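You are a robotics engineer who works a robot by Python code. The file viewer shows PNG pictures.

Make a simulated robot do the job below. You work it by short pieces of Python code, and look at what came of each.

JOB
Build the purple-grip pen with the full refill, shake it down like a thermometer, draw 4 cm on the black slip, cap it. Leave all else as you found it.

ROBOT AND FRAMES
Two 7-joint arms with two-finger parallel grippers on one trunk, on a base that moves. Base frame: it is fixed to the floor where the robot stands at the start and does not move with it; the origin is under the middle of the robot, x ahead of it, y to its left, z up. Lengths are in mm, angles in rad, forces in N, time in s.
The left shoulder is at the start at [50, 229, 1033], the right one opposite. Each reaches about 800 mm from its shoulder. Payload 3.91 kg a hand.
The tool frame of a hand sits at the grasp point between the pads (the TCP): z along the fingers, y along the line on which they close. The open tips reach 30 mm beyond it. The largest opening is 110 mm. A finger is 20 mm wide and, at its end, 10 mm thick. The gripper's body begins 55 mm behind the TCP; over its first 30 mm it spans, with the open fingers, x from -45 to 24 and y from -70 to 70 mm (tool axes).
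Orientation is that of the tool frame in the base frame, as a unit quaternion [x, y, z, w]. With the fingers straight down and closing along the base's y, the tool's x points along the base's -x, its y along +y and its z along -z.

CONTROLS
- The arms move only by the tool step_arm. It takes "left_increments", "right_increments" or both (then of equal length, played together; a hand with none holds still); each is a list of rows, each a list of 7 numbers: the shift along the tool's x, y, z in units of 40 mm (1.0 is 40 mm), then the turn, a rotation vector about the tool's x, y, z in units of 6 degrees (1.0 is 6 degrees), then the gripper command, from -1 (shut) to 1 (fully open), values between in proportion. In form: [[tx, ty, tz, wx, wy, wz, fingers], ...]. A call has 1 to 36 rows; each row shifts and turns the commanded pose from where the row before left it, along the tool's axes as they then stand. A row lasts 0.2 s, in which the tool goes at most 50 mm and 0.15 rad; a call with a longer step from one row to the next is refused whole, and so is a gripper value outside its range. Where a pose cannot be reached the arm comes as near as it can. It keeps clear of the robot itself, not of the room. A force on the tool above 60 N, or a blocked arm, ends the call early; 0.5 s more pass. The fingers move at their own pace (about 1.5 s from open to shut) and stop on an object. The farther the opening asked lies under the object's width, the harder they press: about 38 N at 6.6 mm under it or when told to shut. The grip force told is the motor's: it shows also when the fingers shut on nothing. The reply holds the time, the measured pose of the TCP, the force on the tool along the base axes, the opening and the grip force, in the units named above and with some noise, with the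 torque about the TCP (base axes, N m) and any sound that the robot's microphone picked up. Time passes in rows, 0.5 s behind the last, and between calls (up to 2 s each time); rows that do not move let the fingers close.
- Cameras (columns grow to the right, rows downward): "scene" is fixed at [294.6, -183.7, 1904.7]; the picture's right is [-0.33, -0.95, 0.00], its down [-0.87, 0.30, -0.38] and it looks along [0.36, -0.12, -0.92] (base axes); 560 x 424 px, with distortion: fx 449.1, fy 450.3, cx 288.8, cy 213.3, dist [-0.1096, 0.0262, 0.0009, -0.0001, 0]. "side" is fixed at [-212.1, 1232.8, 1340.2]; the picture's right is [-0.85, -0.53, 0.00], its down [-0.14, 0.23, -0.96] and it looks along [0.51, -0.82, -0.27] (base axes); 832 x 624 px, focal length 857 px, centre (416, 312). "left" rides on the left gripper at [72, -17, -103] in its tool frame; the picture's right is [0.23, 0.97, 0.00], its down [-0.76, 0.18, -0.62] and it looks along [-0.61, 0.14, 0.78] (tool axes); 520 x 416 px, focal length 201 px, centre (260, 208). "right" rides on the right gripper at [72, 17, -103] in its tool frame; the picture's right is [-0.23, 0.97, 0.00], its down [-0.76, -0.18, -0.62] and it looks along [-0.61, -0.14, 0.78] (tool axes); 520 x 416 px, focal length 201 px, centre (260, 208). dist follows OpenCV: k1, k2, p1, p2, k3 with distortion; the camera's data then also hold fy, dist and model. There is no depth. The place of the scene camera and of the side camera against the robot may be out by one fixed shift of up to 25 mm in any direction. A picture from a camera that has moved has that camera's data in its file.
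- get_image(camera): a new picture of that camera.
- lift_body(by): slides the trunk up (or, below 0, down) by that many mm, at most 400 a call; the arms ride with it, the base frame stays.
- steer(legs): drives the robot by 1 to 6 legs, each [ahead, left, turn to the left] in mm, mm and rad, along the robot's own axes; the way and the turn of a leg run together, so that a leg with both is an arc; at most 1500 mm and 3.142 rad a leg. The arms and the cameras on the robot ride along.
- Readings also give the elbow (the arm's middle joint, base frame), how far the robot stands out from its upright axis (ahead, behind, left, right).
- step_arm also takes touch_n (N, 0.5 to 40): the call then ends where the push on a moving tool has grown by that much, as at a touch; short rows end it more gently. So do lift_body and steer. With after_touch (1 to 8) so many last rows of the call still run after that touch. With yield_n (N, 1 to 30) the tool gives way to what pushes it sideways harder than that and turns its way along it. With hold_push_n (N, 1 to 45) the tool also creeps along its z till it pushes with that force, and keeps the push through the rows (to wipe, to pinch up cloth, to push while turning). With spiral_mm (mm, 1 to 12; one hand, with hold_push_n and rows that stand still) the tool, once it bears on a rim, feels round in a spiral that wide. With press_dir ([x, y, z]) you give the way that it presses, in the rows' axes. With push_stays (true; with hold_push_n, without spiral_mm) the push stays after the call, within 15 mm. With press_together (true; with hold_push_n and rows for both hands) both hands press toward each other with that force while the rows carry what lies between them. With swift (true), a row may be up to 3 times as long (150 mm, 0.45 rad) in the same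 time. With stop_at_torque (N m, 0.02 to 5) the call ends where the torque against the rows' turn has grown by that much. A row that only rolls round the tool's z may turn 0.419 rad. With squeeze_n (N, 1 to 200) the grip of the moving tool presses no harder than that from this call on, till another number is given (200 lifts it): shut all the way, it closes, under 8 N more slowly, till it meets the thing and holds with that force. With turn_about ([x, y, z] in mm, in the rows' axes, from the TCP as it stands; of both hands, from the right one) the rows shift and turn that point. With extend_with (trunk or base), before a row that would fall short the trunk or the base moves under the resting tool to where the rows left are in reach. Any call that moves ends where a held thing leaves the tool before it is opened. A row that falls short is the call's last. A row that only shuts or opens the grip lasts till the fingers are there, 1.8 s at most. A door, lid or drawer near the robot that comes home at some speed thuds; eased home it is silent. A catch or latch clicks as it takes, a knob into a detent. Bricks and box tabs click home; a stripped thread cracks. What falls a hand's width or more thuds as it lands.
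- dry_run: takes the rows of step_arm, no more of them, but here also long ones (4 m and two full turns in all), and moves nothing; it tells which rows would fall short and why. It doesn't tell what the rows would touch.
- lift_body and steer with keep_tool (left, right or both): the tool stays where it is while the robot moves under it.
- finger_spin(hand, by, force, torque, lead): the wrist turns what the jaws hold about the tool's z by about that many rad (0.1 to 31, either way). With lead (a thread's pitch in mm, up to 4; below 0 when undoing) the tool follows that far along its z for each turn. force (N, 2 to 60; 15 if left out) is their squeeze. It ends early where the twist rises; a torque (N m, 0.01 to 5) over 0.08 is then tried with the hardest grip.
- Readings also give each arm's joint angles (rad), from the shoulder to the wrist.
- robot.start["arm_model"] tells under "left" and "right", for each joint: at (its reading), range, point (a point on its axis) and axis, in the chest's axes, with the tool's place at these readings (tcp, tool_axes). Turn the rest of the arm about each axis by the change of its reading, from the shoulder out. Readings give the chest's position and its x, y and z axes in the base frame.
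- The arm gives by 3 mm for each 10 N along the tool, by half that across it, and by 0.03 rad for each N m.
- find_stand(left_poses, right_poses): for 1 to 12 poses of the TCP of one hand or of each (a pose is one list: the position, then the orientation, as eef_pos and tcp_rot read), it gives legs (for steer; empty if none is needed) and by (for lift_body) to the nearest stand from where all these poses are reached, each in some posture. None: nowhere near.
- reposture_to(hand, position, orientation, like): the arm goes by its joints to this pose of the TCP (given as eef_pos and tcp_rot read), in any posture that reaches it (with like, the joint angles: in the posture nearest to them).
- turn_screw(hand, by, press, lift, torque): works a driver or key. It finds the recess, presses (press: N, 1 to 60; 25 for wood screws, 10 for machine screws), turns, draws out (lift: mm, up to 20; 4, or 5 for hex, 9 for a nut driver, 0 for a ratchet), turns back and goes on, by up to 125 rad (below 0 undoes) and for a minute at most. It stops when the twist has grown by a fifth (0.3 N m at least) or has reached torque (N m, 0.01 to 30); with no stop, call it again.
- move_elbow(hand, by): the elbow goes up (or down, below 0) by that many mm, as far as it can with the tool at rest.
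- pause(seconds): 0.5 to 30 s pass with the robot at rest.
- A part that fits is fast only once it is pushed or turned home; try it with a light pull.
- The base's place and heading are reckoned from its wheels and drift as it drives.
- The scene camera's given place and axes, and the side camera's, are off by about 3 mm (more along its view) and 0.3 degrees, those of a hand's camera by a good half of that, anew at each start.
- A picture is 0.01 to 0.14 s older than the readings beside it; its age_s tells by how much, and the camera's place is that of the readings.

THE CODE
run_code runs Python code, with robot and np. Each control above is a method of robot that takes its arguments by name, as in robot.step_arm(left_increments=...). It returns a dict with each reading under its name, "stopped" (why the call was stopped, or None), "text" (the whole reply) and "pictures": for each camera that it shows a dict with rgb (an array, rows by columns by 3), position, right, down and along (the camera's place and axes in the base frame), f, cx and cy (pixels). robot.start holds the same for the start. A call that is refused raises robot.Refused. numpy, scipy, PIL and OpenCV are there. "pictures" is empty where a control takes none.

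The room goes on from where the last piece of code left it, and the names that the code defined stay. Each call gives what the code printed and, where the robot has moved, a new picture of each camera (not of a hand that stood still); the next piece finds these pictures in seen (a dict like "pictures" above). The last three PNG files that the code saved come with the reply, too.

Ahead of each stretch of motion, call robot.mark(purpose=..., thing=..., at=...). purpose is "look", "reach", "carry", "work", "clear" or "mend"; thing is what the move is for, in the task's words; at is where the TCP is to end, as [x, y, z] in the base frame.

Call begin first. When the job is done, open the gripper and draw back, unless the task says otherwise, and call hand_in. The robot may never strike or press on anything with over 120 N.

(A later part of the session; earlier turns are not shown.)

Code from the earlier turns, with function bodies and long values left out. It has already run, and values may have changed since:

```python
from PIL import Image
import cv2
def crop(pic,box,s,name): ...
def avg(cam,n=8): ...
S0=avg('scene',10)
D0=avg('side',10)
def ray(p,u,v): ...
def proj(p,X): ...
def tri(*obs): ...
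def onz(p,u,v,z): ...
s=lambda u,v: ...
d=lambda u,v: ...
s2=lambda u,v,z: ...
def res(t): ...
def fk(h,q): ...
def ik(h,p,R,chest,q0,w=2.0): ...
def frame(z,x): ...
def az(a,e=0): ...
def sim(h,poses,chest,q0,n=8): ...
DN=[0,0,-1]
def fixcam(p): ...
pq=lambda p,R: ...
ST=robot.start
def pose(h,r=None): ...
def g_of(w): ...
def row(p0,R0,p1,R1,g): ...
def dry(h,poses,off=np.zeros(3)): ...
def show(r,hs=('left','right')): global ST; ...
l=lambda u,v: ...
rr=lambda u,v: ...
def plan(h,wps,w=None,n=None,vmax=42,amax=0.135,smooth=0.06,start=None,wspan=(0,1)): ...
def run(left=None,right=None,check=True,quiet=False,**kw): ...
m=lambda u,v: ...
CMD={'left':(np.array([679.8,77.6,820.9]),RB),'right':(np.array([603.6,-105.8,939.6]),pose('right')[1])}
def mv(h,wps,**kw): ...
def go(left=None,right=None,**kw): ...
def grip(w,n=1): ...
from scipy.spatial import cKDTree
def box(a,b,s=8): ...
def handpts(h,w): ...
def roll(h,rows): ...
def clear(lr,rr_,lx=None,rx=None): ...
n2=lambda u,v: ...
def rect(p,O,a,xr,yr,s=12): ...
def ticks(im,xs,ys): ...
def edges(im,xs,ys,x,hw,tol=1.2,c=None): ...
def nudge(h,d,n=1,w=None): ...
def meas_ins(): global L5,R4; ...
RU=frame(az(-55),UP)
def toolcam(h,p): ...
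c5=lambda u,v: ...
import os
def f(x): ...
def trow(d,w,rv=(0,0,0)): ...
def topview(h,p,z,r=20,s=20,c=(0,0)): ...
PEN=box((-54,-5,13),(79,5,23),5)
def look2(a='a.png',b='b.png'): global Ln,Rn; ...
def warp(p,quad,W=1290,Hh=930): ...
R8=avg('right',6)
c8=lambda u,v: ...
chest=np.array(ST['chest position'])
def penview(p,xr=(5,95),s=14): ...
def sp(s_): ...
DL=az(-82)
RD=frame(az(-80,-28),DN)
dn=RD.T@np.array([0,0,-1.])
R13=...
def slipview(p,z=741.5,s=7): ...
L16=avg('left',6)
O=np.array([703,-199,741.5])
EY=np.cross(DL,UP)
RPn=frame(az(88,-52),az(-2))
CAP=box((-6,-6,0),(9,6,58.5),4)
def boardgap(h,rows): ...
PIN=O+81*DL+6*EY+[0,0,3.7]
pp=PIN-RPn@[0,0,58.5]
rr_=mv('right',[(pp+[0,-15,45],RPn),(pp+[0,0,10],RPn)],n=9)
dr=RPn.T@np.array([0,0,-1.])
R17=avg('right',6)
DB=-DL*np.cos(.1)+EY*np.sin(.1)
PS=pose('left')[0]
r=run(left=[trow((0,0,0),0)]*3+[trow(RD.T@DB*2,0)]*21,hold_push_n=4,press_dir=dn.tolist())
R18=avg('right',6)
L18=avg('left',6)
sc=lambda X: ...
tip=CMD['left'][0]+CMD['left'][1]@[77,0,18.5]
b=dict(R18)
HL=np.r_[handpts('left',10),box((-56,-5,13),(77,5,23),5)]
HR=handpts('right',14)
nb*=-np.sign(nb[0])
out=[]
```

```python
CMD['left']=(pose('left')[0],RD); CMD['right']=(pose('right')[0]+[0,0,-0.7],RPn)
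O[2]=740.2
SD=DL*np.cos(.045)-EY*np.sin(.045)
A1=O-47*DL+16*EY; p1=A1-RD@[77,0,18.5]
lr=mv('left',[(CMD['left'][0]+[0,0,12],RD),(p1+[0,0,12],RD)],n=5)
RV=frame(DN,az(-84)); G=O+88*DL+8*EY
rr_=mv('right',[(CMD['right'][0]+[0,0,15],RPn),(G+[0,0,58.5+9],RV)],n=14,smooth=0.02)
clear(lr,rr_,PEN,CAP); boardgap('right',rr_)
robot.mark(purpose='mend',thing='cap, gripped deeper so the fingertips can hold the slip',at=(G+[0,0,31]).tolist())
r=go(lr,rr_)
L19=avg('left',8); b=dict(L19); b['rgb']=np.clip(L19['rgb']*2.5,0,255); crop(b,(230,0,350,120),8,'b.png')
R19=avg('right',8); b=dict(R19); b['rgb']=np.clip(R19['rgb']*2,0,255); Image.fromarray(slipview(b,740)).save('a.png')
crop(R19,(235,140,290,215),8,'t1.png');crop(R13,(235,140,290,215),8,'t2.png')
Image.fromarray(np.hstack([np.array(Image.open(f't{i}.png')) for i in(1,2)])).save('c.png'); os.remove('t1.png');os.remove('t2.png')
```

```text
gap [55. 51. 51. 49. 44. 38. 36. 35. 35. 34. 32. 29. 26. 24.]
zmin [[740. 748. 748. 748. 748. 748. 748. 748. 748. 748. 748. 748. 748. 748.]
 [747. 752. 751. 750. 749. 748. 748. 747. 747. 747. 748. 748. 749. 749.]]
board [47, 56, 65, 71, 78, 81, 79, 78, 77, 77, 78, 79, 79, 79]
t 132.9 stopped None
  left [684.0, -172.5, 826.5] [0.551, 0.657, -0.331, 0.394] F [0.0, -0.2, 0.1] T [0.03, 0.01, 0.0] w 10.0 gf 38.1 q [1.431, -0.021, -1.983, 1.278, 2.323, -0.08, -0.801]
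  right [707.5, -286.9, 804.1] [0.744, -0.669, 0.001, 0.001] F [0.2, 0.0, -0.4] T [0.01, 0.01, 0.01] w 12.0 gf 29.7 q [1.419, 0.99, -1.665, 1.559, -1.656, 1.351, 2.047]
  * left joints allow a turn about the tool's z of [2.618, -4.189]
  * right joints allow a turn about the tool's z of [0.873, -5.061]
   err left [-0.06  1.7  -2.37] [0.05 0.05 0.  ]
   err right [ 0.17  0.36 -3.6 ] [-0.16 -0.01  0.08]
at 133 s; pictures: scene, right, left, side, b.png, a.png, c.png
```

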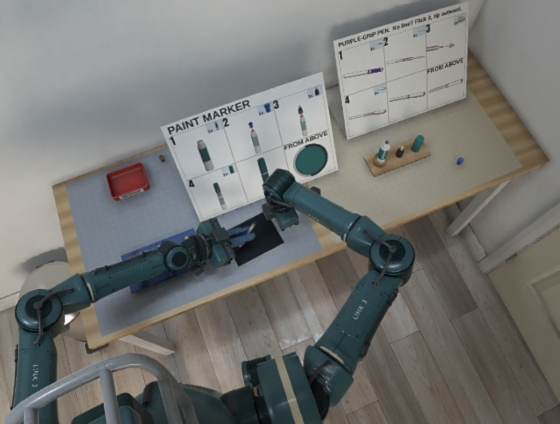

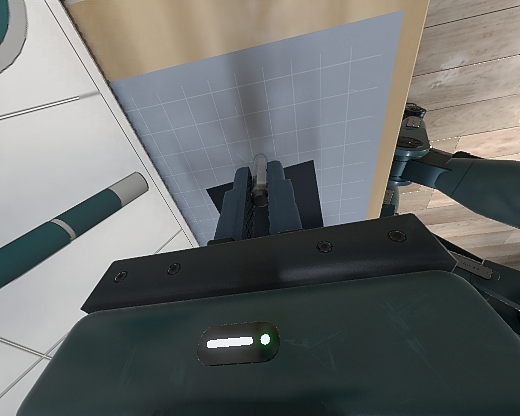

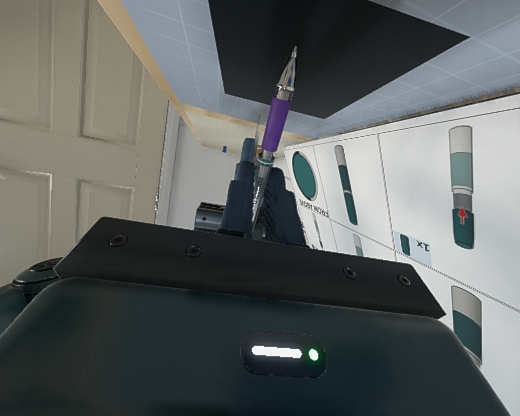

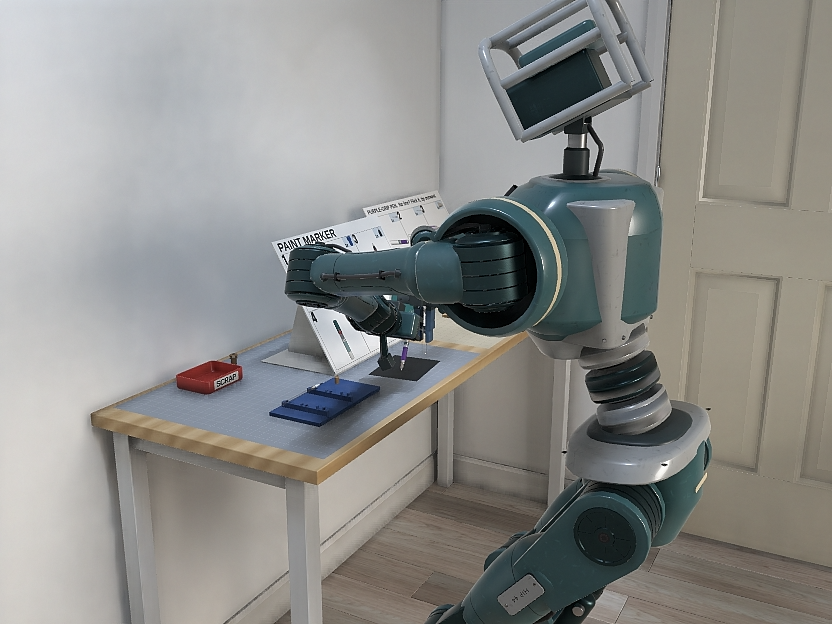

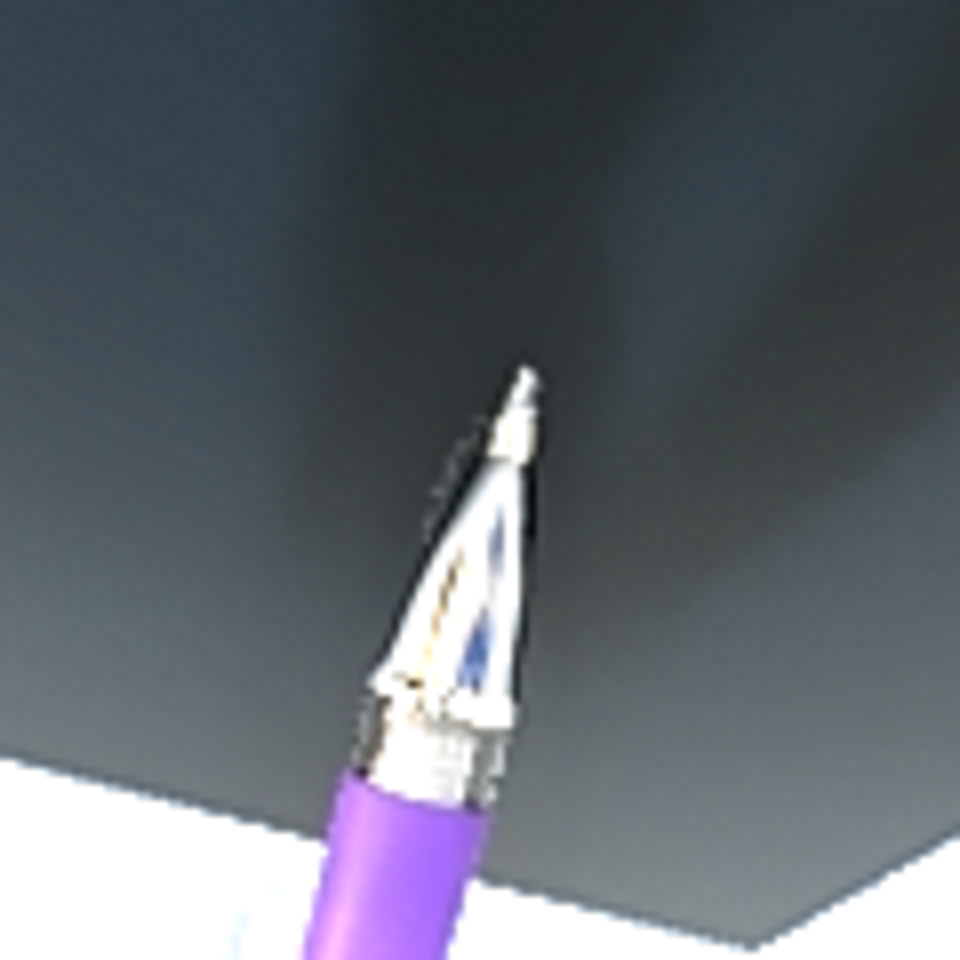

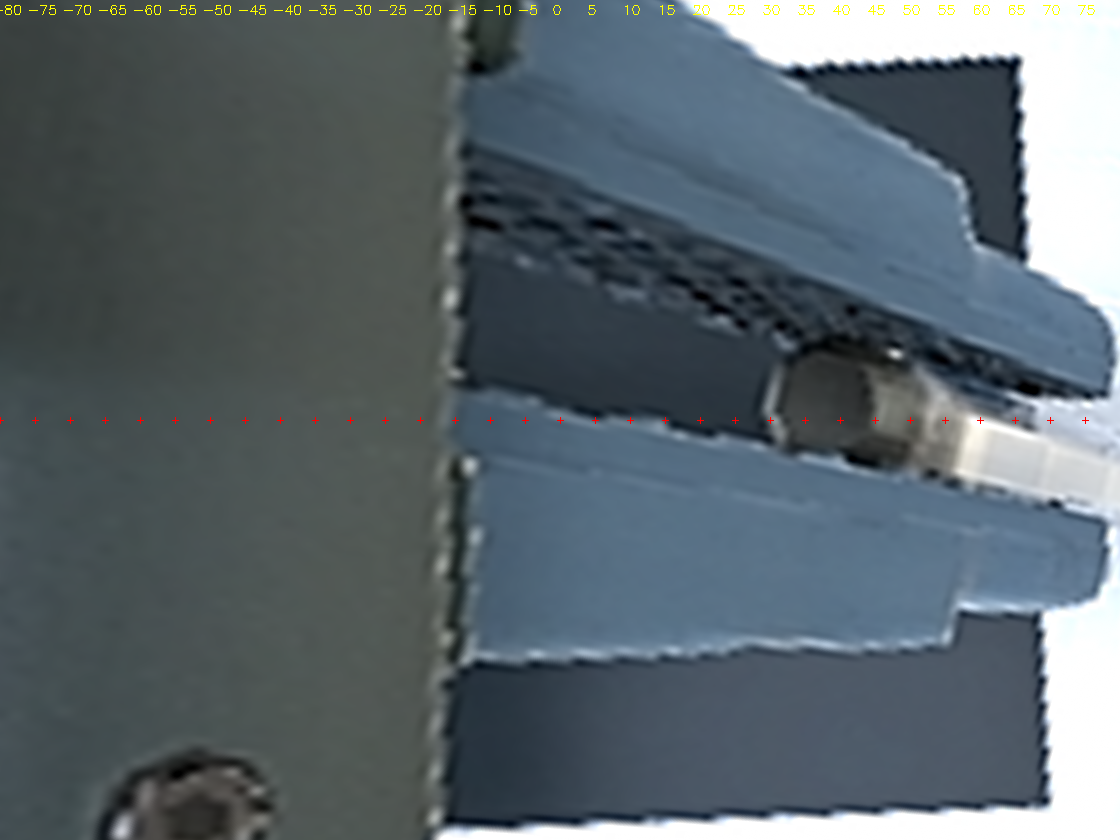

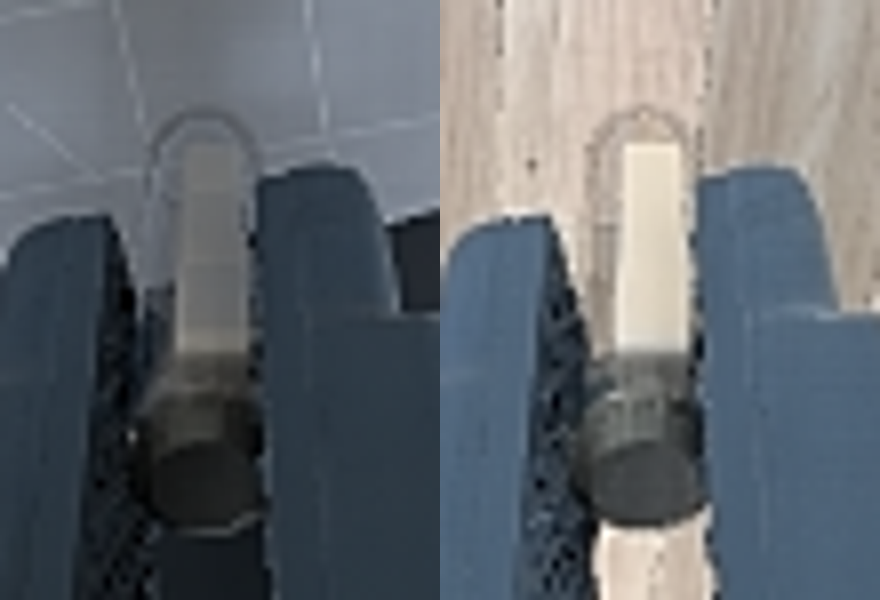

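```python
r=run(right=[trow((0,0,1),0)]*10,touch_n=2.0,quiet=True)
if r['stopped']:
    r=run(right=grip(19)+[trow((0,0,z),19) for z in (5,9,8,4.5)]+grip(0),squeeze_n=30,quiet=True)
R20=avg('right',6); crop(R20,(215,140,305,240),9,'a.png')
```

```text
t 135.1 stopped stopped in row 9 (right hand): the force on the tool changed by as much as was asked; the commanded pose now lies on the row's line, as far along as the tool got
  right [707.8, -287.0, 798.3] [0.744, -0.668, 0.001, 0.0] F [1.0, -0.1, -0.4] T [0.0, 0.0, -0.01] w 12.0 gf 29.5 q [1.405, 0.986, -1.665, 1.545, -1.66, 1.337, 2.039]
  * right joints allow a turn about the tool's z of [0.873, -4.887]
  * stopped in row 9 (right hand) the force on the tool changed by as much as was asked; the commanded pose now lies on the row's line, as far along as the tool got
t 137.5 stopped None
  right [706.7, -287.4, 772.0] [0.745, -0.668, 0.002, -0.001] F [-0.2, 0.2, -0.2] T [-0.01, 0.01, 0.0] w 11.9 gf 28.1 q [1.356, 0.963, -1.676, 1.508, -1.681, 1.283, 2.03]
  * right joints allow a turn about the tool's z of [0.873, -4.887]
at 138 s; pictures: scene, right, side, a.png
```

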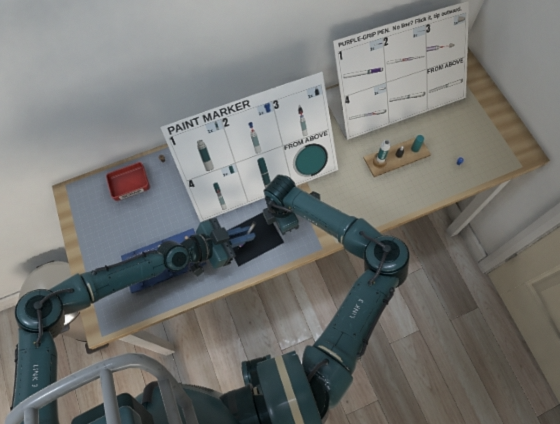

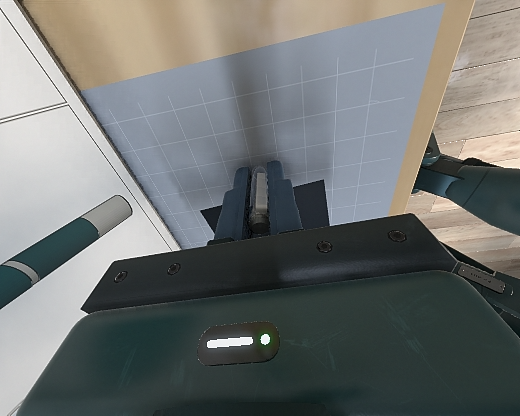

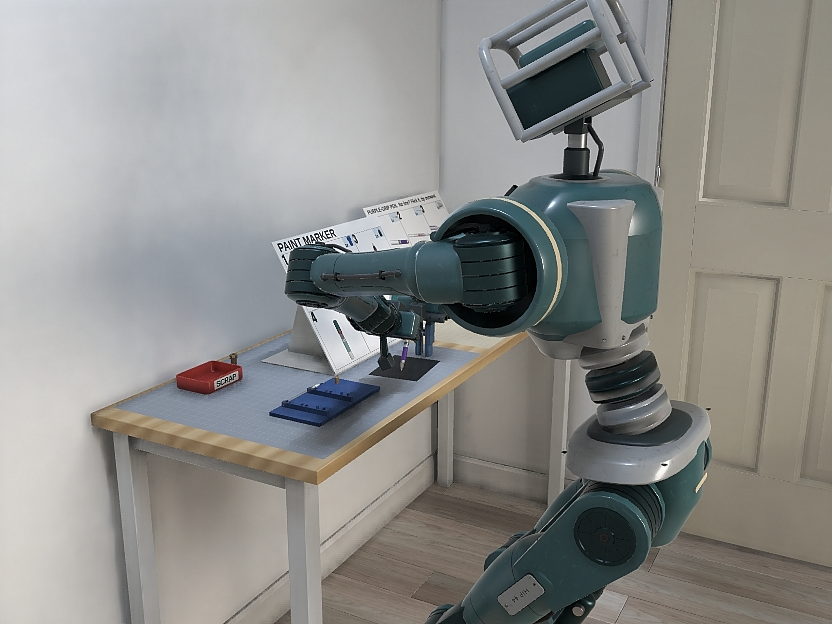

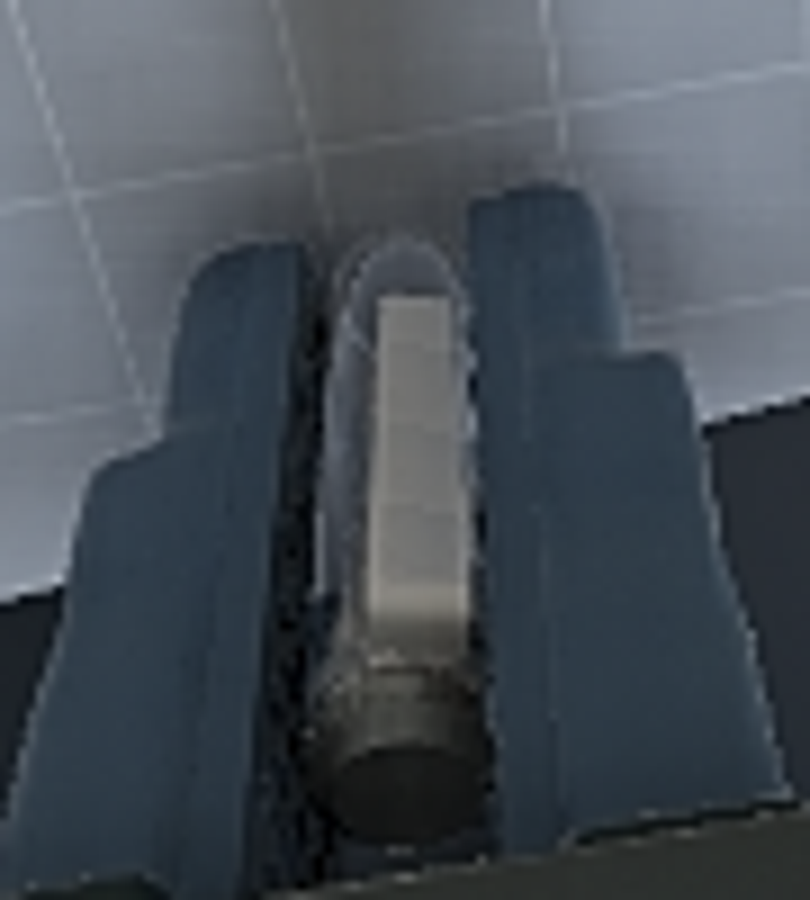

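```python
CMD['right']=pose('right'); CMD['left']=(pose('left')[0],RD)
RP2=frame(az(98,-46),DN); PIN=O+54*DL+11*EY; pp=PIN-RP2@[10,0,30]
CAP=box((-6,-6,-26),(7,6,32),4)
rr_=mv('right',[(CMD['right'][0]+[0,0,12],RV),(pp+[0,0,9],RP2)],n=9,smooth=0.02)
clear([],rr_,PEN,CAP); boardgap('right',rr_)
Lp=(HL-[77,0,18.5])@RD.T+O-4*DL+14*EY; print('gap at stroke end',cKDTree(Lp).query(HR@RP2.T+pp)[0].min())
robot.mark(purpose='reach',thing='black slip, to hold it down',at=pp.tolist())
r=go(right=rr_,quiet=True); dr=RP2.T@np.array([0,0,-1.])
if r is not None and not r['stopped']:
    r=run(right=[trow(dr*2,0)]*2+[trow(dr*1,0)]*11,touch_n=2.5,quiet=True); print(pp)
R21=avg('right',6); crop(R21,(190,120,330,250),7,'a.png')
```

```text
gap [26. 30. 35. 40. 44. 48. 53. 57. 59.]
zmin [[746. 746. 746. 746. 746. 746. 746. 746. 746.]
 [748. 751. 750. 749. 748. 749. 749. 749. 749.]]
board [66, 66, 64, 61, 59, 56, 53, 50, 49]
gap at stroke end 17.2829786575504
t 139.6 stopped None
  right [702.2, -267.6, 777.5] [0.699, -0.608, -0.285, -0.247] F [-0.8, 1.0, 1.0] T [0.0, 0.01, -0.01] w 11.8 gf 28.0 q [1.098, 0.979, -1.405, 1.15, -0.915, 1.323, 1.374]
  * right joints allow a turn about the tool's z of [1.745, -4.363]
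   err right [ 0.68 -0.08 -0.23] [ 0.29  0.11 -0.01]
t 141.8 stopped stopped in row 9 (right hand): the force on the tool changed by as much as was asked; the commanded pose now lies on the row's line, as far along as the tool got
  right [703.5, -266.7, 770.3] [0.697, -0.61, -0.283, -0.247] F [-0.6, 0.5, 0.0] T [0.0, 0.0, 0.0] w 11.8 gf 27.7 q [1.086, 0.969, -1.407, 1.131, -0.916, 1.318, 1.358]
  * right joints allow a turn about the tool's z of [1.745, -4.363]
  * stopped in row 9 (right hand) the force on the tool changed by as much as was asked; the commanded pose now lies on the row's line, as far along as the tool got
[ 701.52 -267.52  768.73]
at 142 s; pictures: scene, right, side, a.png
```

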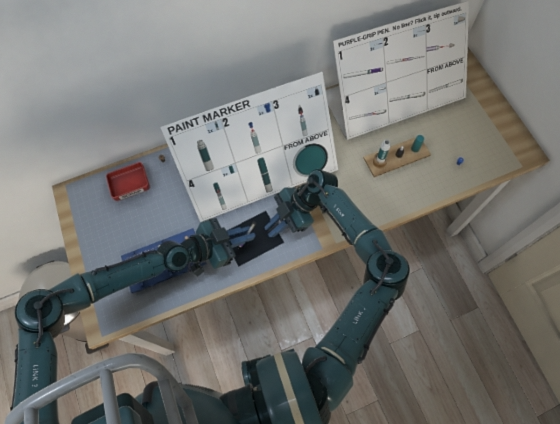

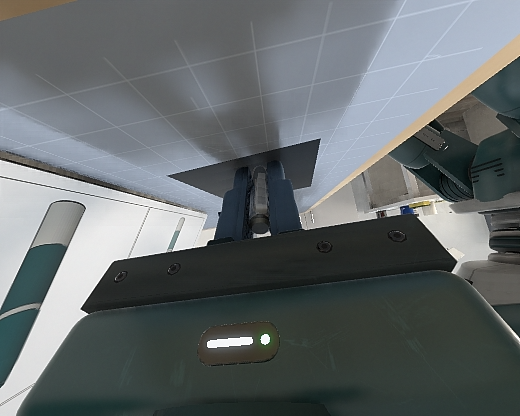

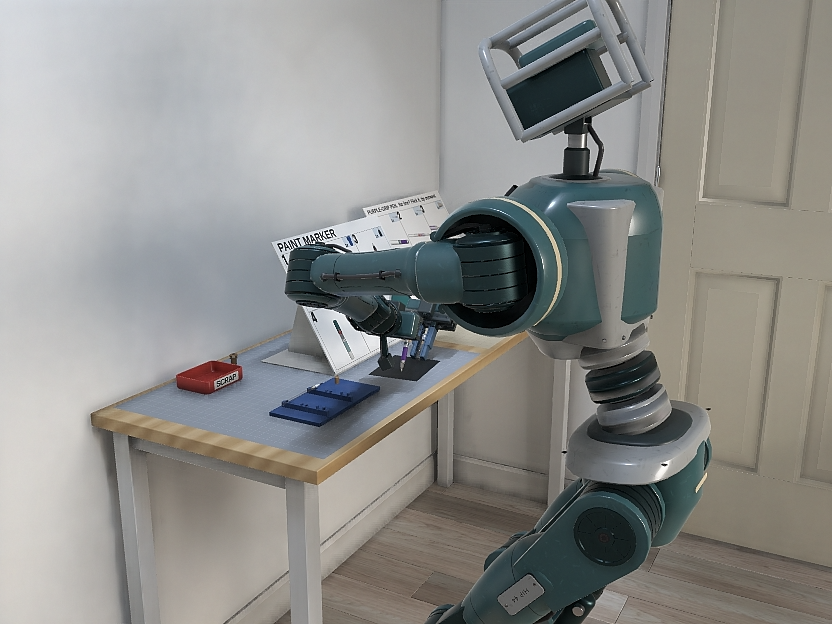

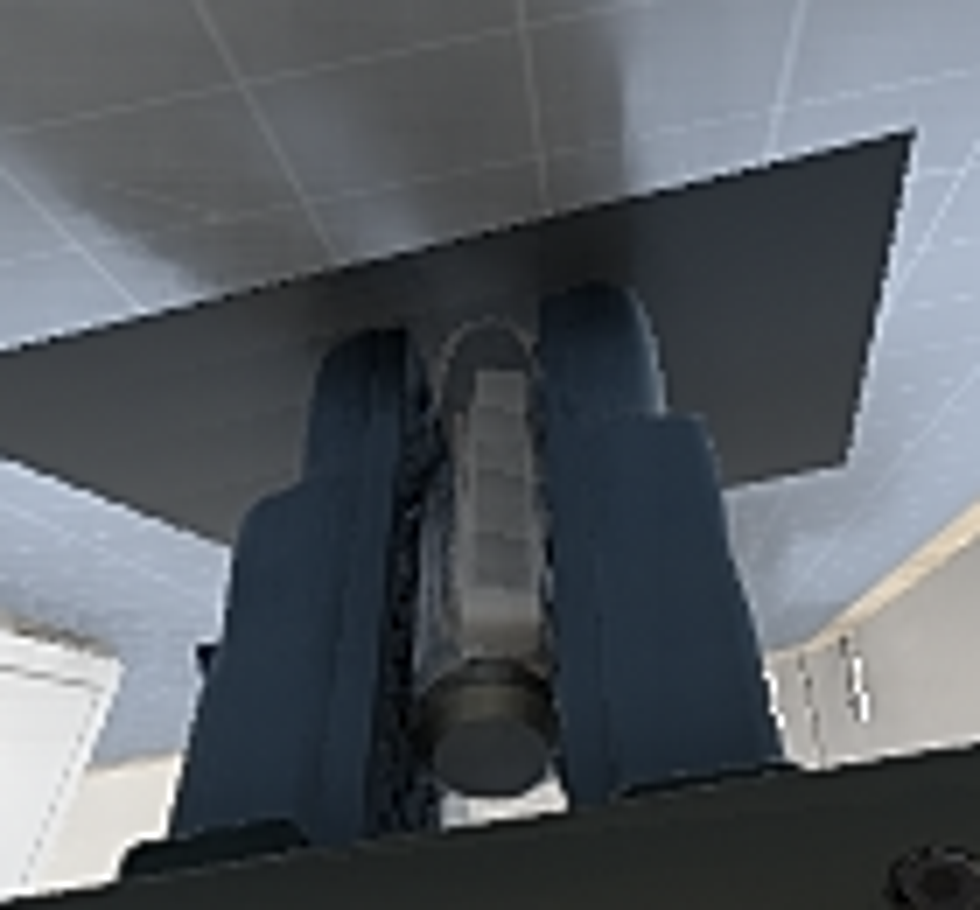

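```python
robot.mark(purpose='work',thing='black slip, held down',at=pp.tolist())
r=run(right=[trow((0,0,0),0)]*5,hold_push_n=15,press_dir=dr.tolist(),push_stays=True,quiet=True)
Rb=avg('right',2)
robot.mark(purpose='work',thing='pen, drawing 4 cm on the black slip',at=(p1+42*SD).tolist())
r=run(left=[trow(dn*3,0)]*2+[trow(dn*0.7,0)]*10,touch_n=1.5)
PS=pose('left')[0]
if r['stopped']:
    r=run(left=[trow((0,0,0),0)]*3+[trow(RD.T@SD*43/18,0)]*18,hold_push_n=3,press_dir=dn.tolist())
    print(pose('left')[0]-PS)
L22=avg('left',8); b=dict(L22); b['rgb']=np.clip(L22['rgb']*2,0,255); crop(b,(240,0,360,110),8,'b.png')
R22=avg('right',4); crop(np.vstack([Rb['rgb'][125:205],R22['rgb'][125:205]]),(160,0,330,160),6,'a.png')
```

```text
t 143.0 stopped None
  right [703.7, -266.8, 770.0] [0.698, -0.607, -0.285, -0.251] F [-1.9, -1.4, 15.6] T [0.14, 0.08, 0.02] w 11.9 gf 27.4 q [1.08, 0.962, -1.401, 1.117, -0.908, 1.321, 1.342]
  * left_mean force [-0.06, -0.28, -0.16]
  * right_mean force [-1.64, -1.95, 12.64]
  * right_still pressing with 15
  * right joints allow a turn about the tool's z of [1.745, -4.363]
t 145.8 stopped stopped in row 11 (left hand): the force on the tool changed by as much as was asked; the commanded pose now lies on the row's line, as far along as the tool got
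  left [684.3, -174.9, 816.8] [0.551, 0.657, -0.331, 0.395] F [-0.6, -0.2, 1.5] T [0.0, 0.02, 0.0] w 10.0 gf 38.3 q [1.393, -0.024, -1.965, 1.25, 2.3, -0.094, -0.819]
  right [703.7, -266.8, 770.0] [0.698, -0.607, -0.286, -0.251] F [-2.3, -1.4, 15.3] T [0.16, 0.08, 0.01] w 11.9 gf 28.0 q [1.08, 0.963, -1.401, 1.117, -0.908, 1.321, 1.344]
  * right_still pressing with 15
  * left joints allow a turn about the tool's z of [2.618, -4.189]
  * stopped in row 11 (left hand) the force on the tool changed by as much as was asked; the commanded pose now lies on the row's line, as far along as the tool got
t 150.3 stopped None
  left [691.7, -215.1, 817.2] [0.551, 0.657, -0.331, 0.395] F [0.7, 0.2, 1.2] T [0.07, 0.02, -0.01] w 10.0 gf 37.9 q [1.335, -0.159, -1.906, 1.054, 2.274, -0.171, -0.822]
  right [703.7, -266.8, 770.0] [0.698, -0.607, -0.286, -0.251] F [-1.5, -1.3, 13.7] T [0.1, 0.09, 0.05] w 11.9 gf 28.0 q [1.08, 0.963, -1.401, 1.117, -0.908, 1.321, 1.344]
  * right_still pressing with 15
  * left joints allow a turn about the tool's z of [2.443, -4.189]
[  7.4 -40.2   0.4]
at 150 s; pictures: scene, left, side, b.png, a.png
```

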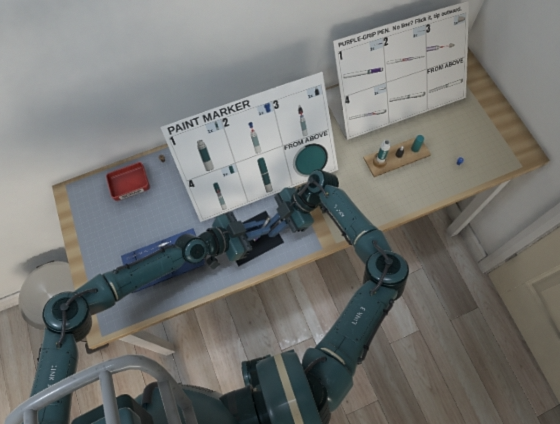

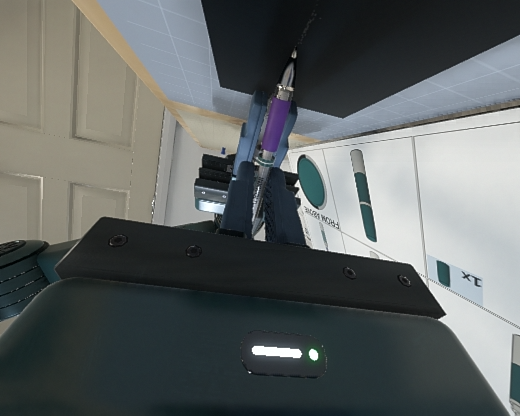

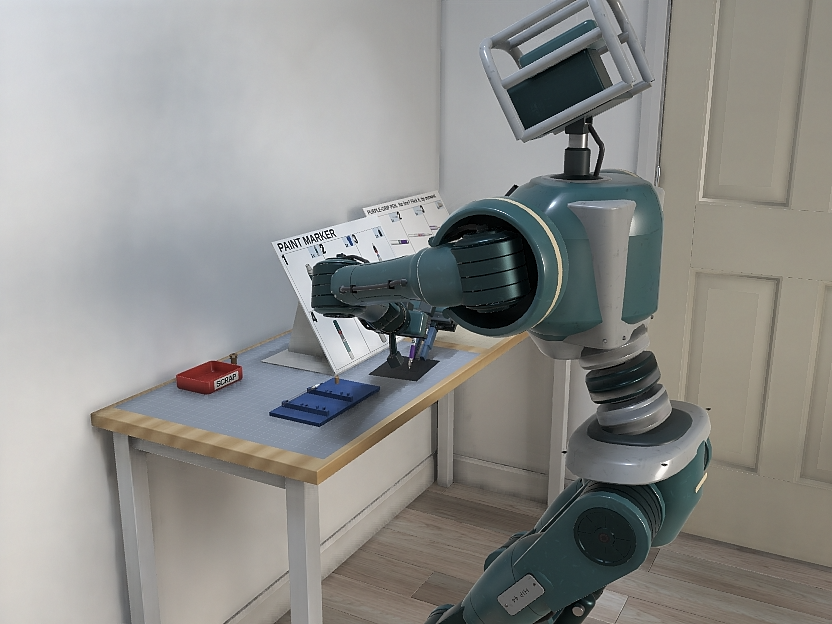

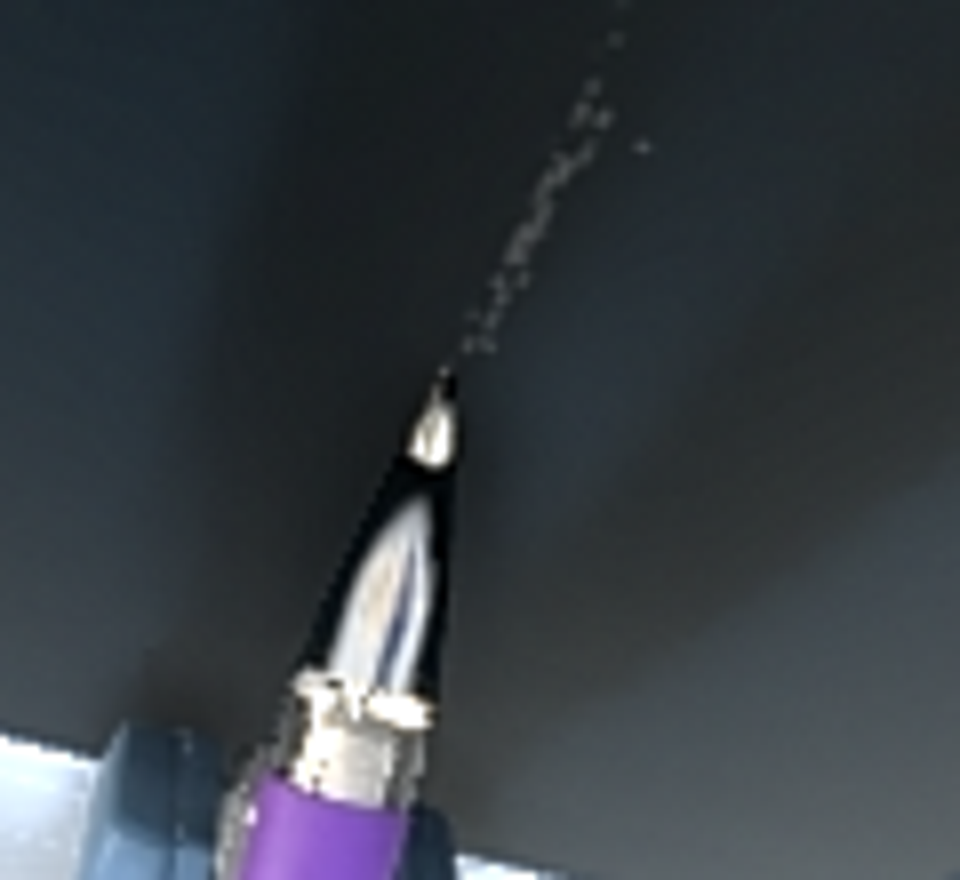

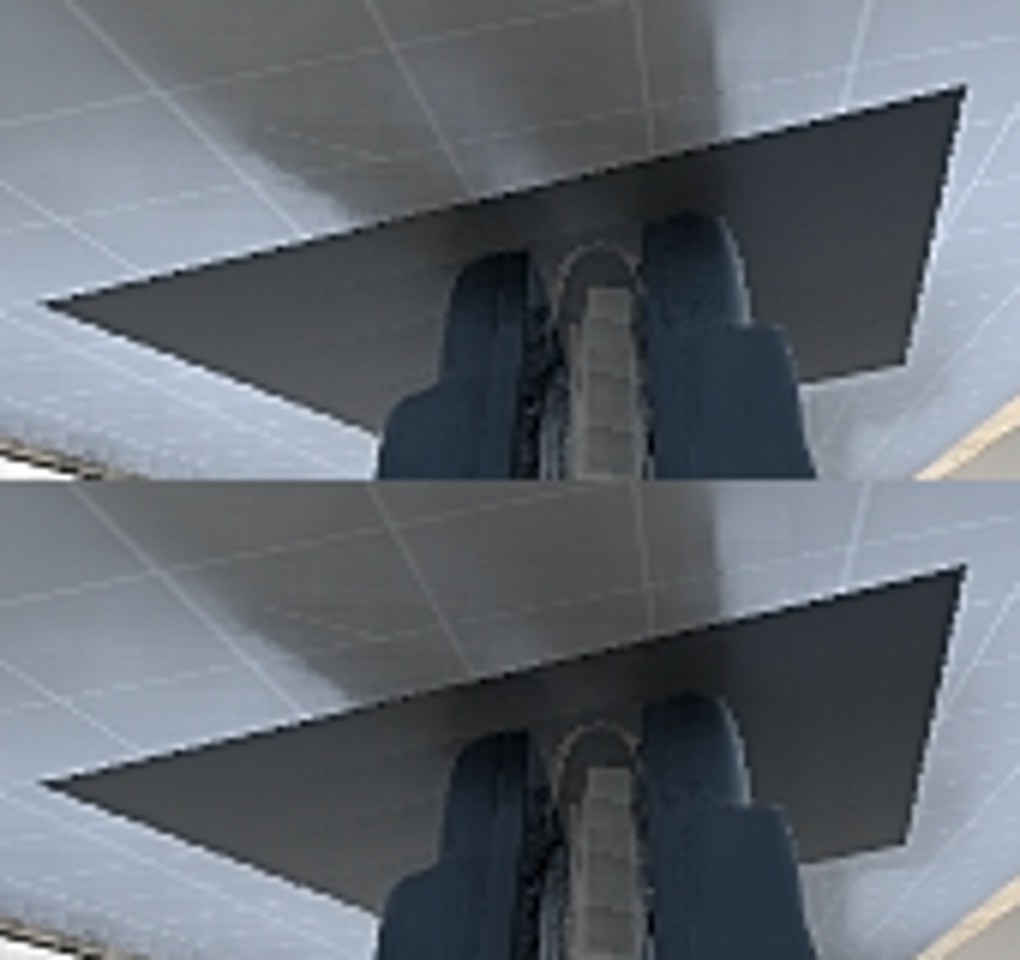

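```python
lin=lambda a:(a/255.)**2.2
def dot(p,u,v,r=3):
    g=lin(p['rgb']).mean(2); u0,v0=int(u),int(v); w=g[v0-r:v0+r+1,u0-r:u0+r+1]; bg=np.median(np.r_[w[0],w[-1],w[:,0],w[:,-1]])
    a=onz(p,u,v,740.5);ar=np.linalg.norm(np.cross(onz(p,u+1,v,740.5)-a,onz(p,u,v+1,740.5)-a))
    print('px area %.2f'%ar,'excess/bg*area %.2f mm2'%((w-bg).sum()/bg*ar),'peak ratio %.1f'%(w.max()/bg)); print(np.round(p['rgb'].mean(2)[v0-2:v0+3,u0-2:u0+3]))
dot(L22,240+642/8,147/8,2); dot(L16,240+568/8,178/8,2); dot(R13,30+411/7,146/7,2)
print('slip/board albedo',lin(D0['rgb'][368,410]).mean(),lin(S0['rgb'][236,253]).mean()/lin(S0['rgb'][165,240]).mean())
b=dict(L22); b['rgb']=np.clip((L22['rgb']-10)*4,0,255)
def slipzoom(p,c,w,h,s,z=740.5):
    xs=np.arange((c[0]-w)*s,(c[0]+w)*s)/s; ys=np.arange((c[1]-h)*s,(c[1]+h)*s)/s; X,Y=np.meshgrid(xs,ys)
    uv=proj(p,np.array([703,-199,z])+X.reshape(-1,1)*DL+Y.reshape(-1,1)*EY)-.5
    return ticks(np.clip(cv2.remap(p['rgb'].astype(np.float32),uv[:,0].reshape(X.shape).astype(np.float32),uv[:,1].reshape(X.shape).astype(np.float32),cv2.INTER_CUBIC),0,255),xs,ys)
b2=dict(L16); b2['rgb']=np.clip((L16['rgb']-10)*4,0,255)
Image.fromarray(np.vstack([slipzoom(b,(-20,15),20,7,30),slipzoom(b2,(6,14),20,7,30)])).save('a.png')
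```

```text
px area 0.18 excess/bg*area 1.58 mm2 peak ratio 5.3
[[18. 17. 18. 18. 19.]
 [17. 21. 25. 19. 19.]
 [18. 29. 40. 25. 20.]
 [18. 18. 22. 19. 20.]
 [19. 19. 19. 19. 20.]]
px area 0.20 excess/bg*area 0.83 mm2 peak ratio 3.0
[[18. 19. 19. 19. 19.]
 [18. 24. 21. 18. 19.]
 [22. 32. 29. 21. 20.]
 [18. 19. 20. 20. 19.]
 [19. 19. 19. 20. 20.]]
px area 0.97 excess/bg*area 0.63 mm2 peak ratio 1.2
[[71. 71. 70. 70. 71.]
 [70. 71. 71. 71. 70.]
 [70. 70. 77. 70. 71.]
 [70. 70. 77. 77. 71.]
 [70. 70. 70. 72. 71.]]
slip/board albedo 0.0005070603255360376 0.03183297550891634
at 150 s; pictures: a.png
```

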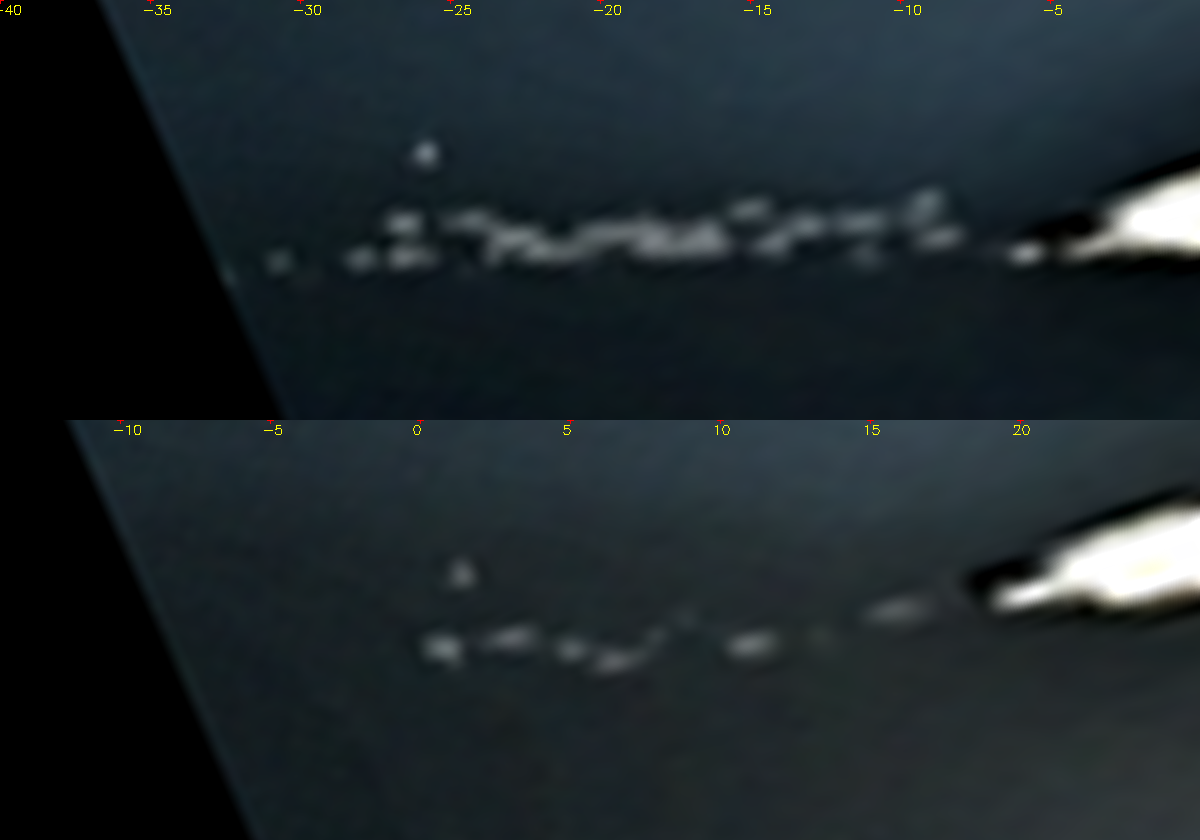

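```python
ims=[]
for p,P_,R_ in [(R8,np.array([664.5,165.8,847]),RU),(R17,np.array([698.1,-238.3,817.1]),RD),(R18,np.array([688.9,-198.5,817.]),RD)]:
    im,xs,ys,_=rect(p,P_+R_@[0,0,18.5],R_[:,0],(-65,80),(-12,12),9); ims.append(ticks(im,xs,ys))
Image.fromarray(np.vstack(ims)).save('a.png')
qL=ST['left_joint angles']
def arcpose(th,E,a_,rad=330):
    f=az(a_+90); x=f*np.sin(th)+np.array(DN)*np.cos(th)
    return np.array(E,float)+[0,0,rad]+rad*x, frame(az(a_),x)
for a_,E in [(-55,(600,0,930)),(-65,(570,20,930)),(-40,(620,40,930)),(-75,(550,20,930))]:
    print(a_); LP=[('up',pose('left')[0]+[0,0,45],RD)]+[('%.2f'%t,*arcpose(t,E,a_)) for t in (1.32,0.88,0.44,0,1.32,0)]+[('hov',p1+[0,20,50],RD),('d',p1,RD)]
    sim('left',LP[:5],chest,qL); dry('left',LP)
```

```text
-55
left up [ 1.49 -0.14 -1.96  1.16  2.32 -0.14 -0.7 ] err 0.0 max 0.0 elbow [ 568.  214. 1061.]
left 1.32 [ 1.46  0.75 -1.11  1.36  2.27 -0.53 -2.11] err 0.0 max 0.1 elbow [ 505.  474. 1075.]
left 0.88 [ 1.2   0.85 -1.2   1.68  2.36 -0.22 -1.89] err 0.0 max 0.0 elbow [ 472.  496. 1020.]
left 0.44 [ 1.03  0.85 -1.35  1.98  2.47  0.15 -1.74] err 0.0 max 0.0 elbow [456. 496. 982.]
left 0.00 [ 0.85  0.67 -1.46  2.24  2.58  0.55 -1.68] err 0.0 max 0.0 elbow [457. 454. 924.]
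left every row is in reach
-65
left up [ 1.49 -0.14 -1.96  1.16  2.32 -0.14 -0.7 ] err 0.0 max 0.0 elbow [ 568.  214. 1061.]
left 1.32 [ 1.42  0.62 -0.98  1.21  2.33 -0.75 -2.26] err 0.0 max 0.0 elbow [ 526.  442. 1063.]
left 0.88 [ 1.13  0.76 -1.06  1.58  2.43 -0.46 -2.02] err 0.0 max 0.0 elbow [ 483.  478. 1000.]
left 0.44 [ 0.91  0.85 -1.19  1.95  2.52 -0.12 -1.83] err 0.0 max 0.0 elbow [443. 497. 963.]
left 0.00 [ 0.76  0.8  -1.38  2.29  2.62  0.28 -1.73] err 0.0 max 0.0 elbow [427. 486. 929.]
left every row is in reach
-40
left up [ 1.49 -0.14 -1.96  1.16  2.32 -0.14 -0.7 ] err 0.0 max 0.0 elbow [ 568.  214. 1061.]
left 1.32 [ 1.52  1.09 -1.23  1.65  2.01 -0.33 -1.74] err 0.1 max 0.2 elbow [ 426.  542. 1090.]
left 0.88 [ 1.56  1.15 -1.7   1.92  2.07  0.15 -1.42] err 0.0 max 0.0 elbow [ 411.  551. 1088.]
left 0.44 [ 1.4   1.01 -1.85  2.15  2.33  0.58 -1.44] err 0.0 max 0.0 elbow [ 444.  528. 1056.]
left 0.00 [ 1.16  0.68 -1.83  2.29  2.46  1.01 -1.39] err 0.0 max 0.0 elbow [496. 457. 987.]
left every row is in reach
-75
left up [ 1.49 -0.14 -1.96  1.16  2.32 -0.14 -0.7 ] err 0.0 max 0.0 elbow [ 568.  214. 1061.]
left 1.32 [ 1.44  0.44 -0.93  1.03  2.36 -0.92 -2.36] err 0.0 max 0.0 elbow [ 552.  393. 1065.]
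left 0.88 [ 1.13  0.62 -1.01  1.45  2.44 -0.66 -2.07] err 0.0 max 0.0 elbow [508. 442. 990.]
left 0.44 [ 0.9   0.77 -1.15  1.87  2.51 -0.33 -1.83] err 0.0 max 0.0 elbow [455. 479. 953.]
left 0.00 [ 0.8   0.84 -1.39  2.27  2.59  0.06 -1.67] err 0.0 max 0.0 elbow [426. 495. 940.]
left every row is in reach
at 150 s; pictures: scene, side, a.png
```

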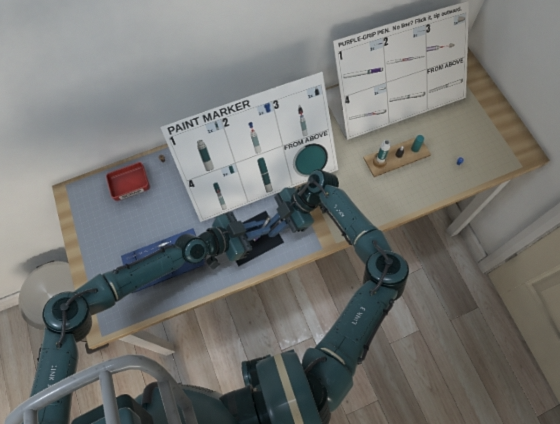

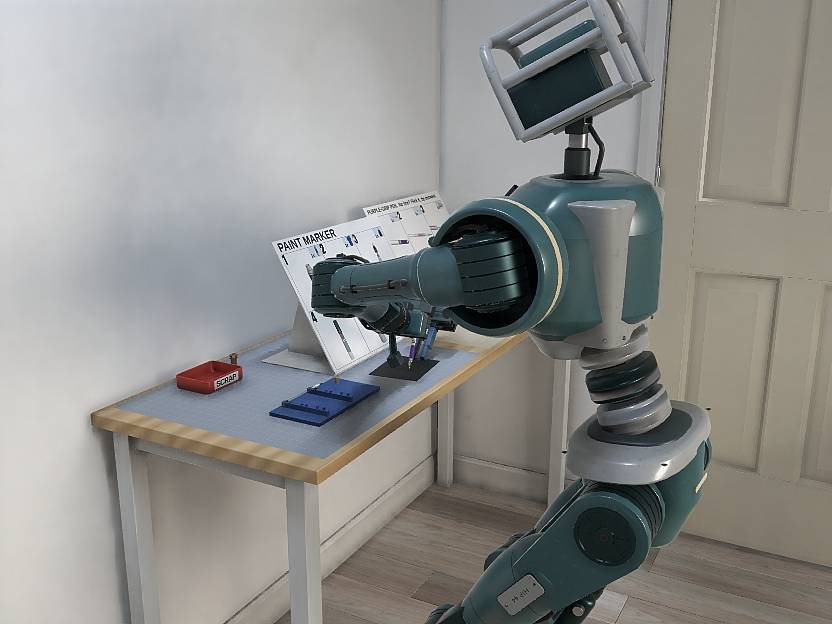

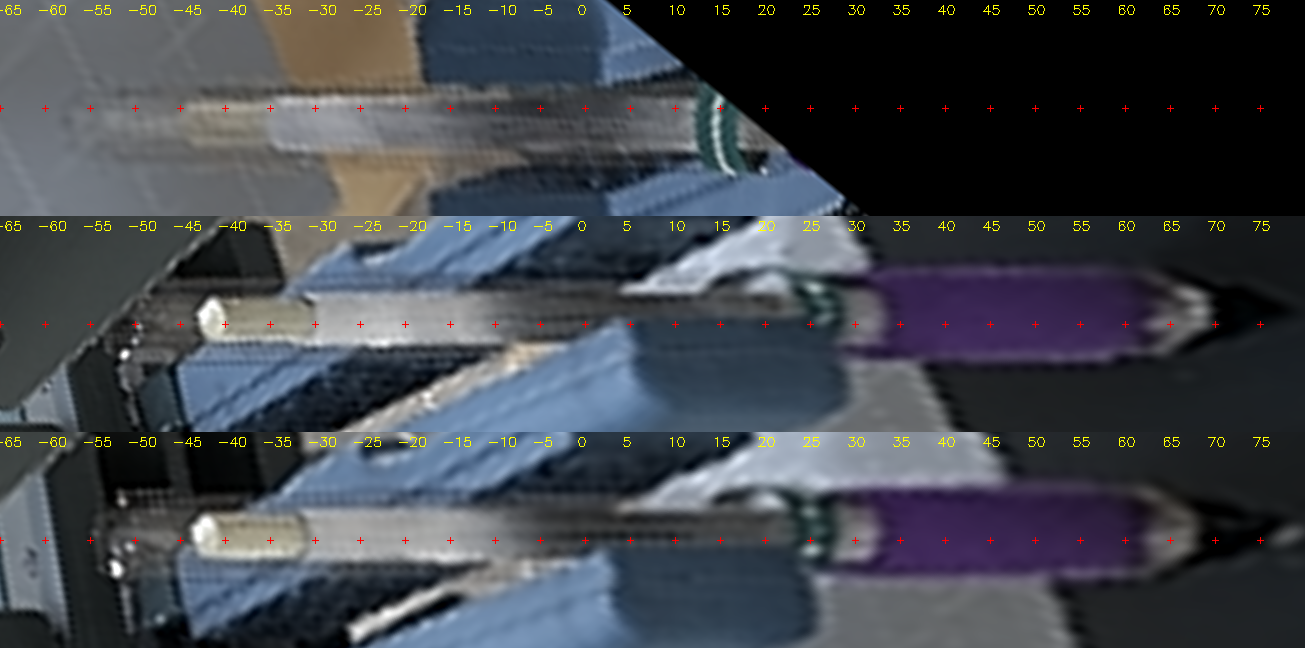

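```python
CMD['left']=(pose('left')[0],RD); E=(600,0,935); a_=-55
lr=mv('left',[(CMD['left'][0]+[0,15,45],RD),arcpose(1.32,E,a_)],smooth=0.03)
clear(lr,[],PEN,CAP); boardgap('left',lr)
print([ (p.round().tolist()) for p,_,_ in roll('left',lr)][:8])
seq=[1.32]+[0.88,0.44,0,0,0.44,0.88,1.32,1.32]*3+[0.88,0.44,0,0]
swing=[row(*arcpose(s0,E,a_),*arcpose(s1,E,a_),-1) for s0,s1 in zip(seq[:-1],seq[1:])]
print(np.array(swing[:4])*[40,40,40,6,6,6,1])
robot.mark(purpose='mend',thing='pen, flicked again because the line is only specks',at=arcpose(1.32,E,a_)[0].tolist())
r=go(lr)
S23=avg('scene',10); D23=avg('side',10)
crop(S23,(215,200,300,270),12,'a.png'); crop(D23,(360,340,450,390),12,'b.png')
```

```text
gap [ 22.  42.  71. 106. 142. 177. 214. 251. 290. 329. 368. 409. 449. 490. 519. 528.]
zmin [[ 746.  774.  802.  828.  854.  882.  910.  936.  960.  985. 1010. 1036. 1063. 1087. 1104. 1109.]
 [ 749.  749.  749.  749.  749.  749.  749.  749.  749.  749.  749.  749.  749.  749.  749.  749.]]
board [79, 92, 99, 103, 107, 112, 108, 104, 100, 97, 95, 93, 88, 82, 78, 77]
[[692.0, -212.0, 827.0], [693.0, -200.0, 855.0], [703.0, -175.0, 883.0], [716.0, -145.0, 908.0], [729.0, -115.0, 933.0], [743.0, -85.0, 958.0], [756.0, -55.0, 983.0], [769.0, -26.0, 1008.0]]
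[[ -31.43 -140.56    0.     -0.     -0.    -25.21   -1.  ]
 [ -31.43 -140.56   -0.      0.      0.    -25.21   -1.  ]
 [ -31.43 -140.56   -0.     -0.      0.    -25.21   -1.  ]
 [   0.      0.      0.      0.      0.      0.     -1.  ]]
t 154.1 stopped None
  left [859.8, 185.7, 1181.1] [0.642, 0.296, 0.125, 0.697] F [0.2, -0.6, 0.0] T [0.01, 0.01, -0.03] w 10.0 gf 38.3 q [1.424, 0.733, -1.038, 1.363, 2.197, -0.557, -2.068]
  right [703.7, -266.8, 770.0] [0.698, -0.606, -0.286, -0.251] F [-1.4, -2.1, 14.8] T [0.17, 0.04, 0.06] w 11.9 gf 28.1 q [1.079, 0.962, -1.401, 1.115, -0.908, 1.319, 1.342]
  * right_still pressing with 15
  * left joints allow a turn about the tool's z of [1.047, -5.411]
   err left [-2.06  2.34 -2.  ] [-0.2   0.12 -0.08]
at 154 s; pictures: scene, left, side, a.png, b.png
```

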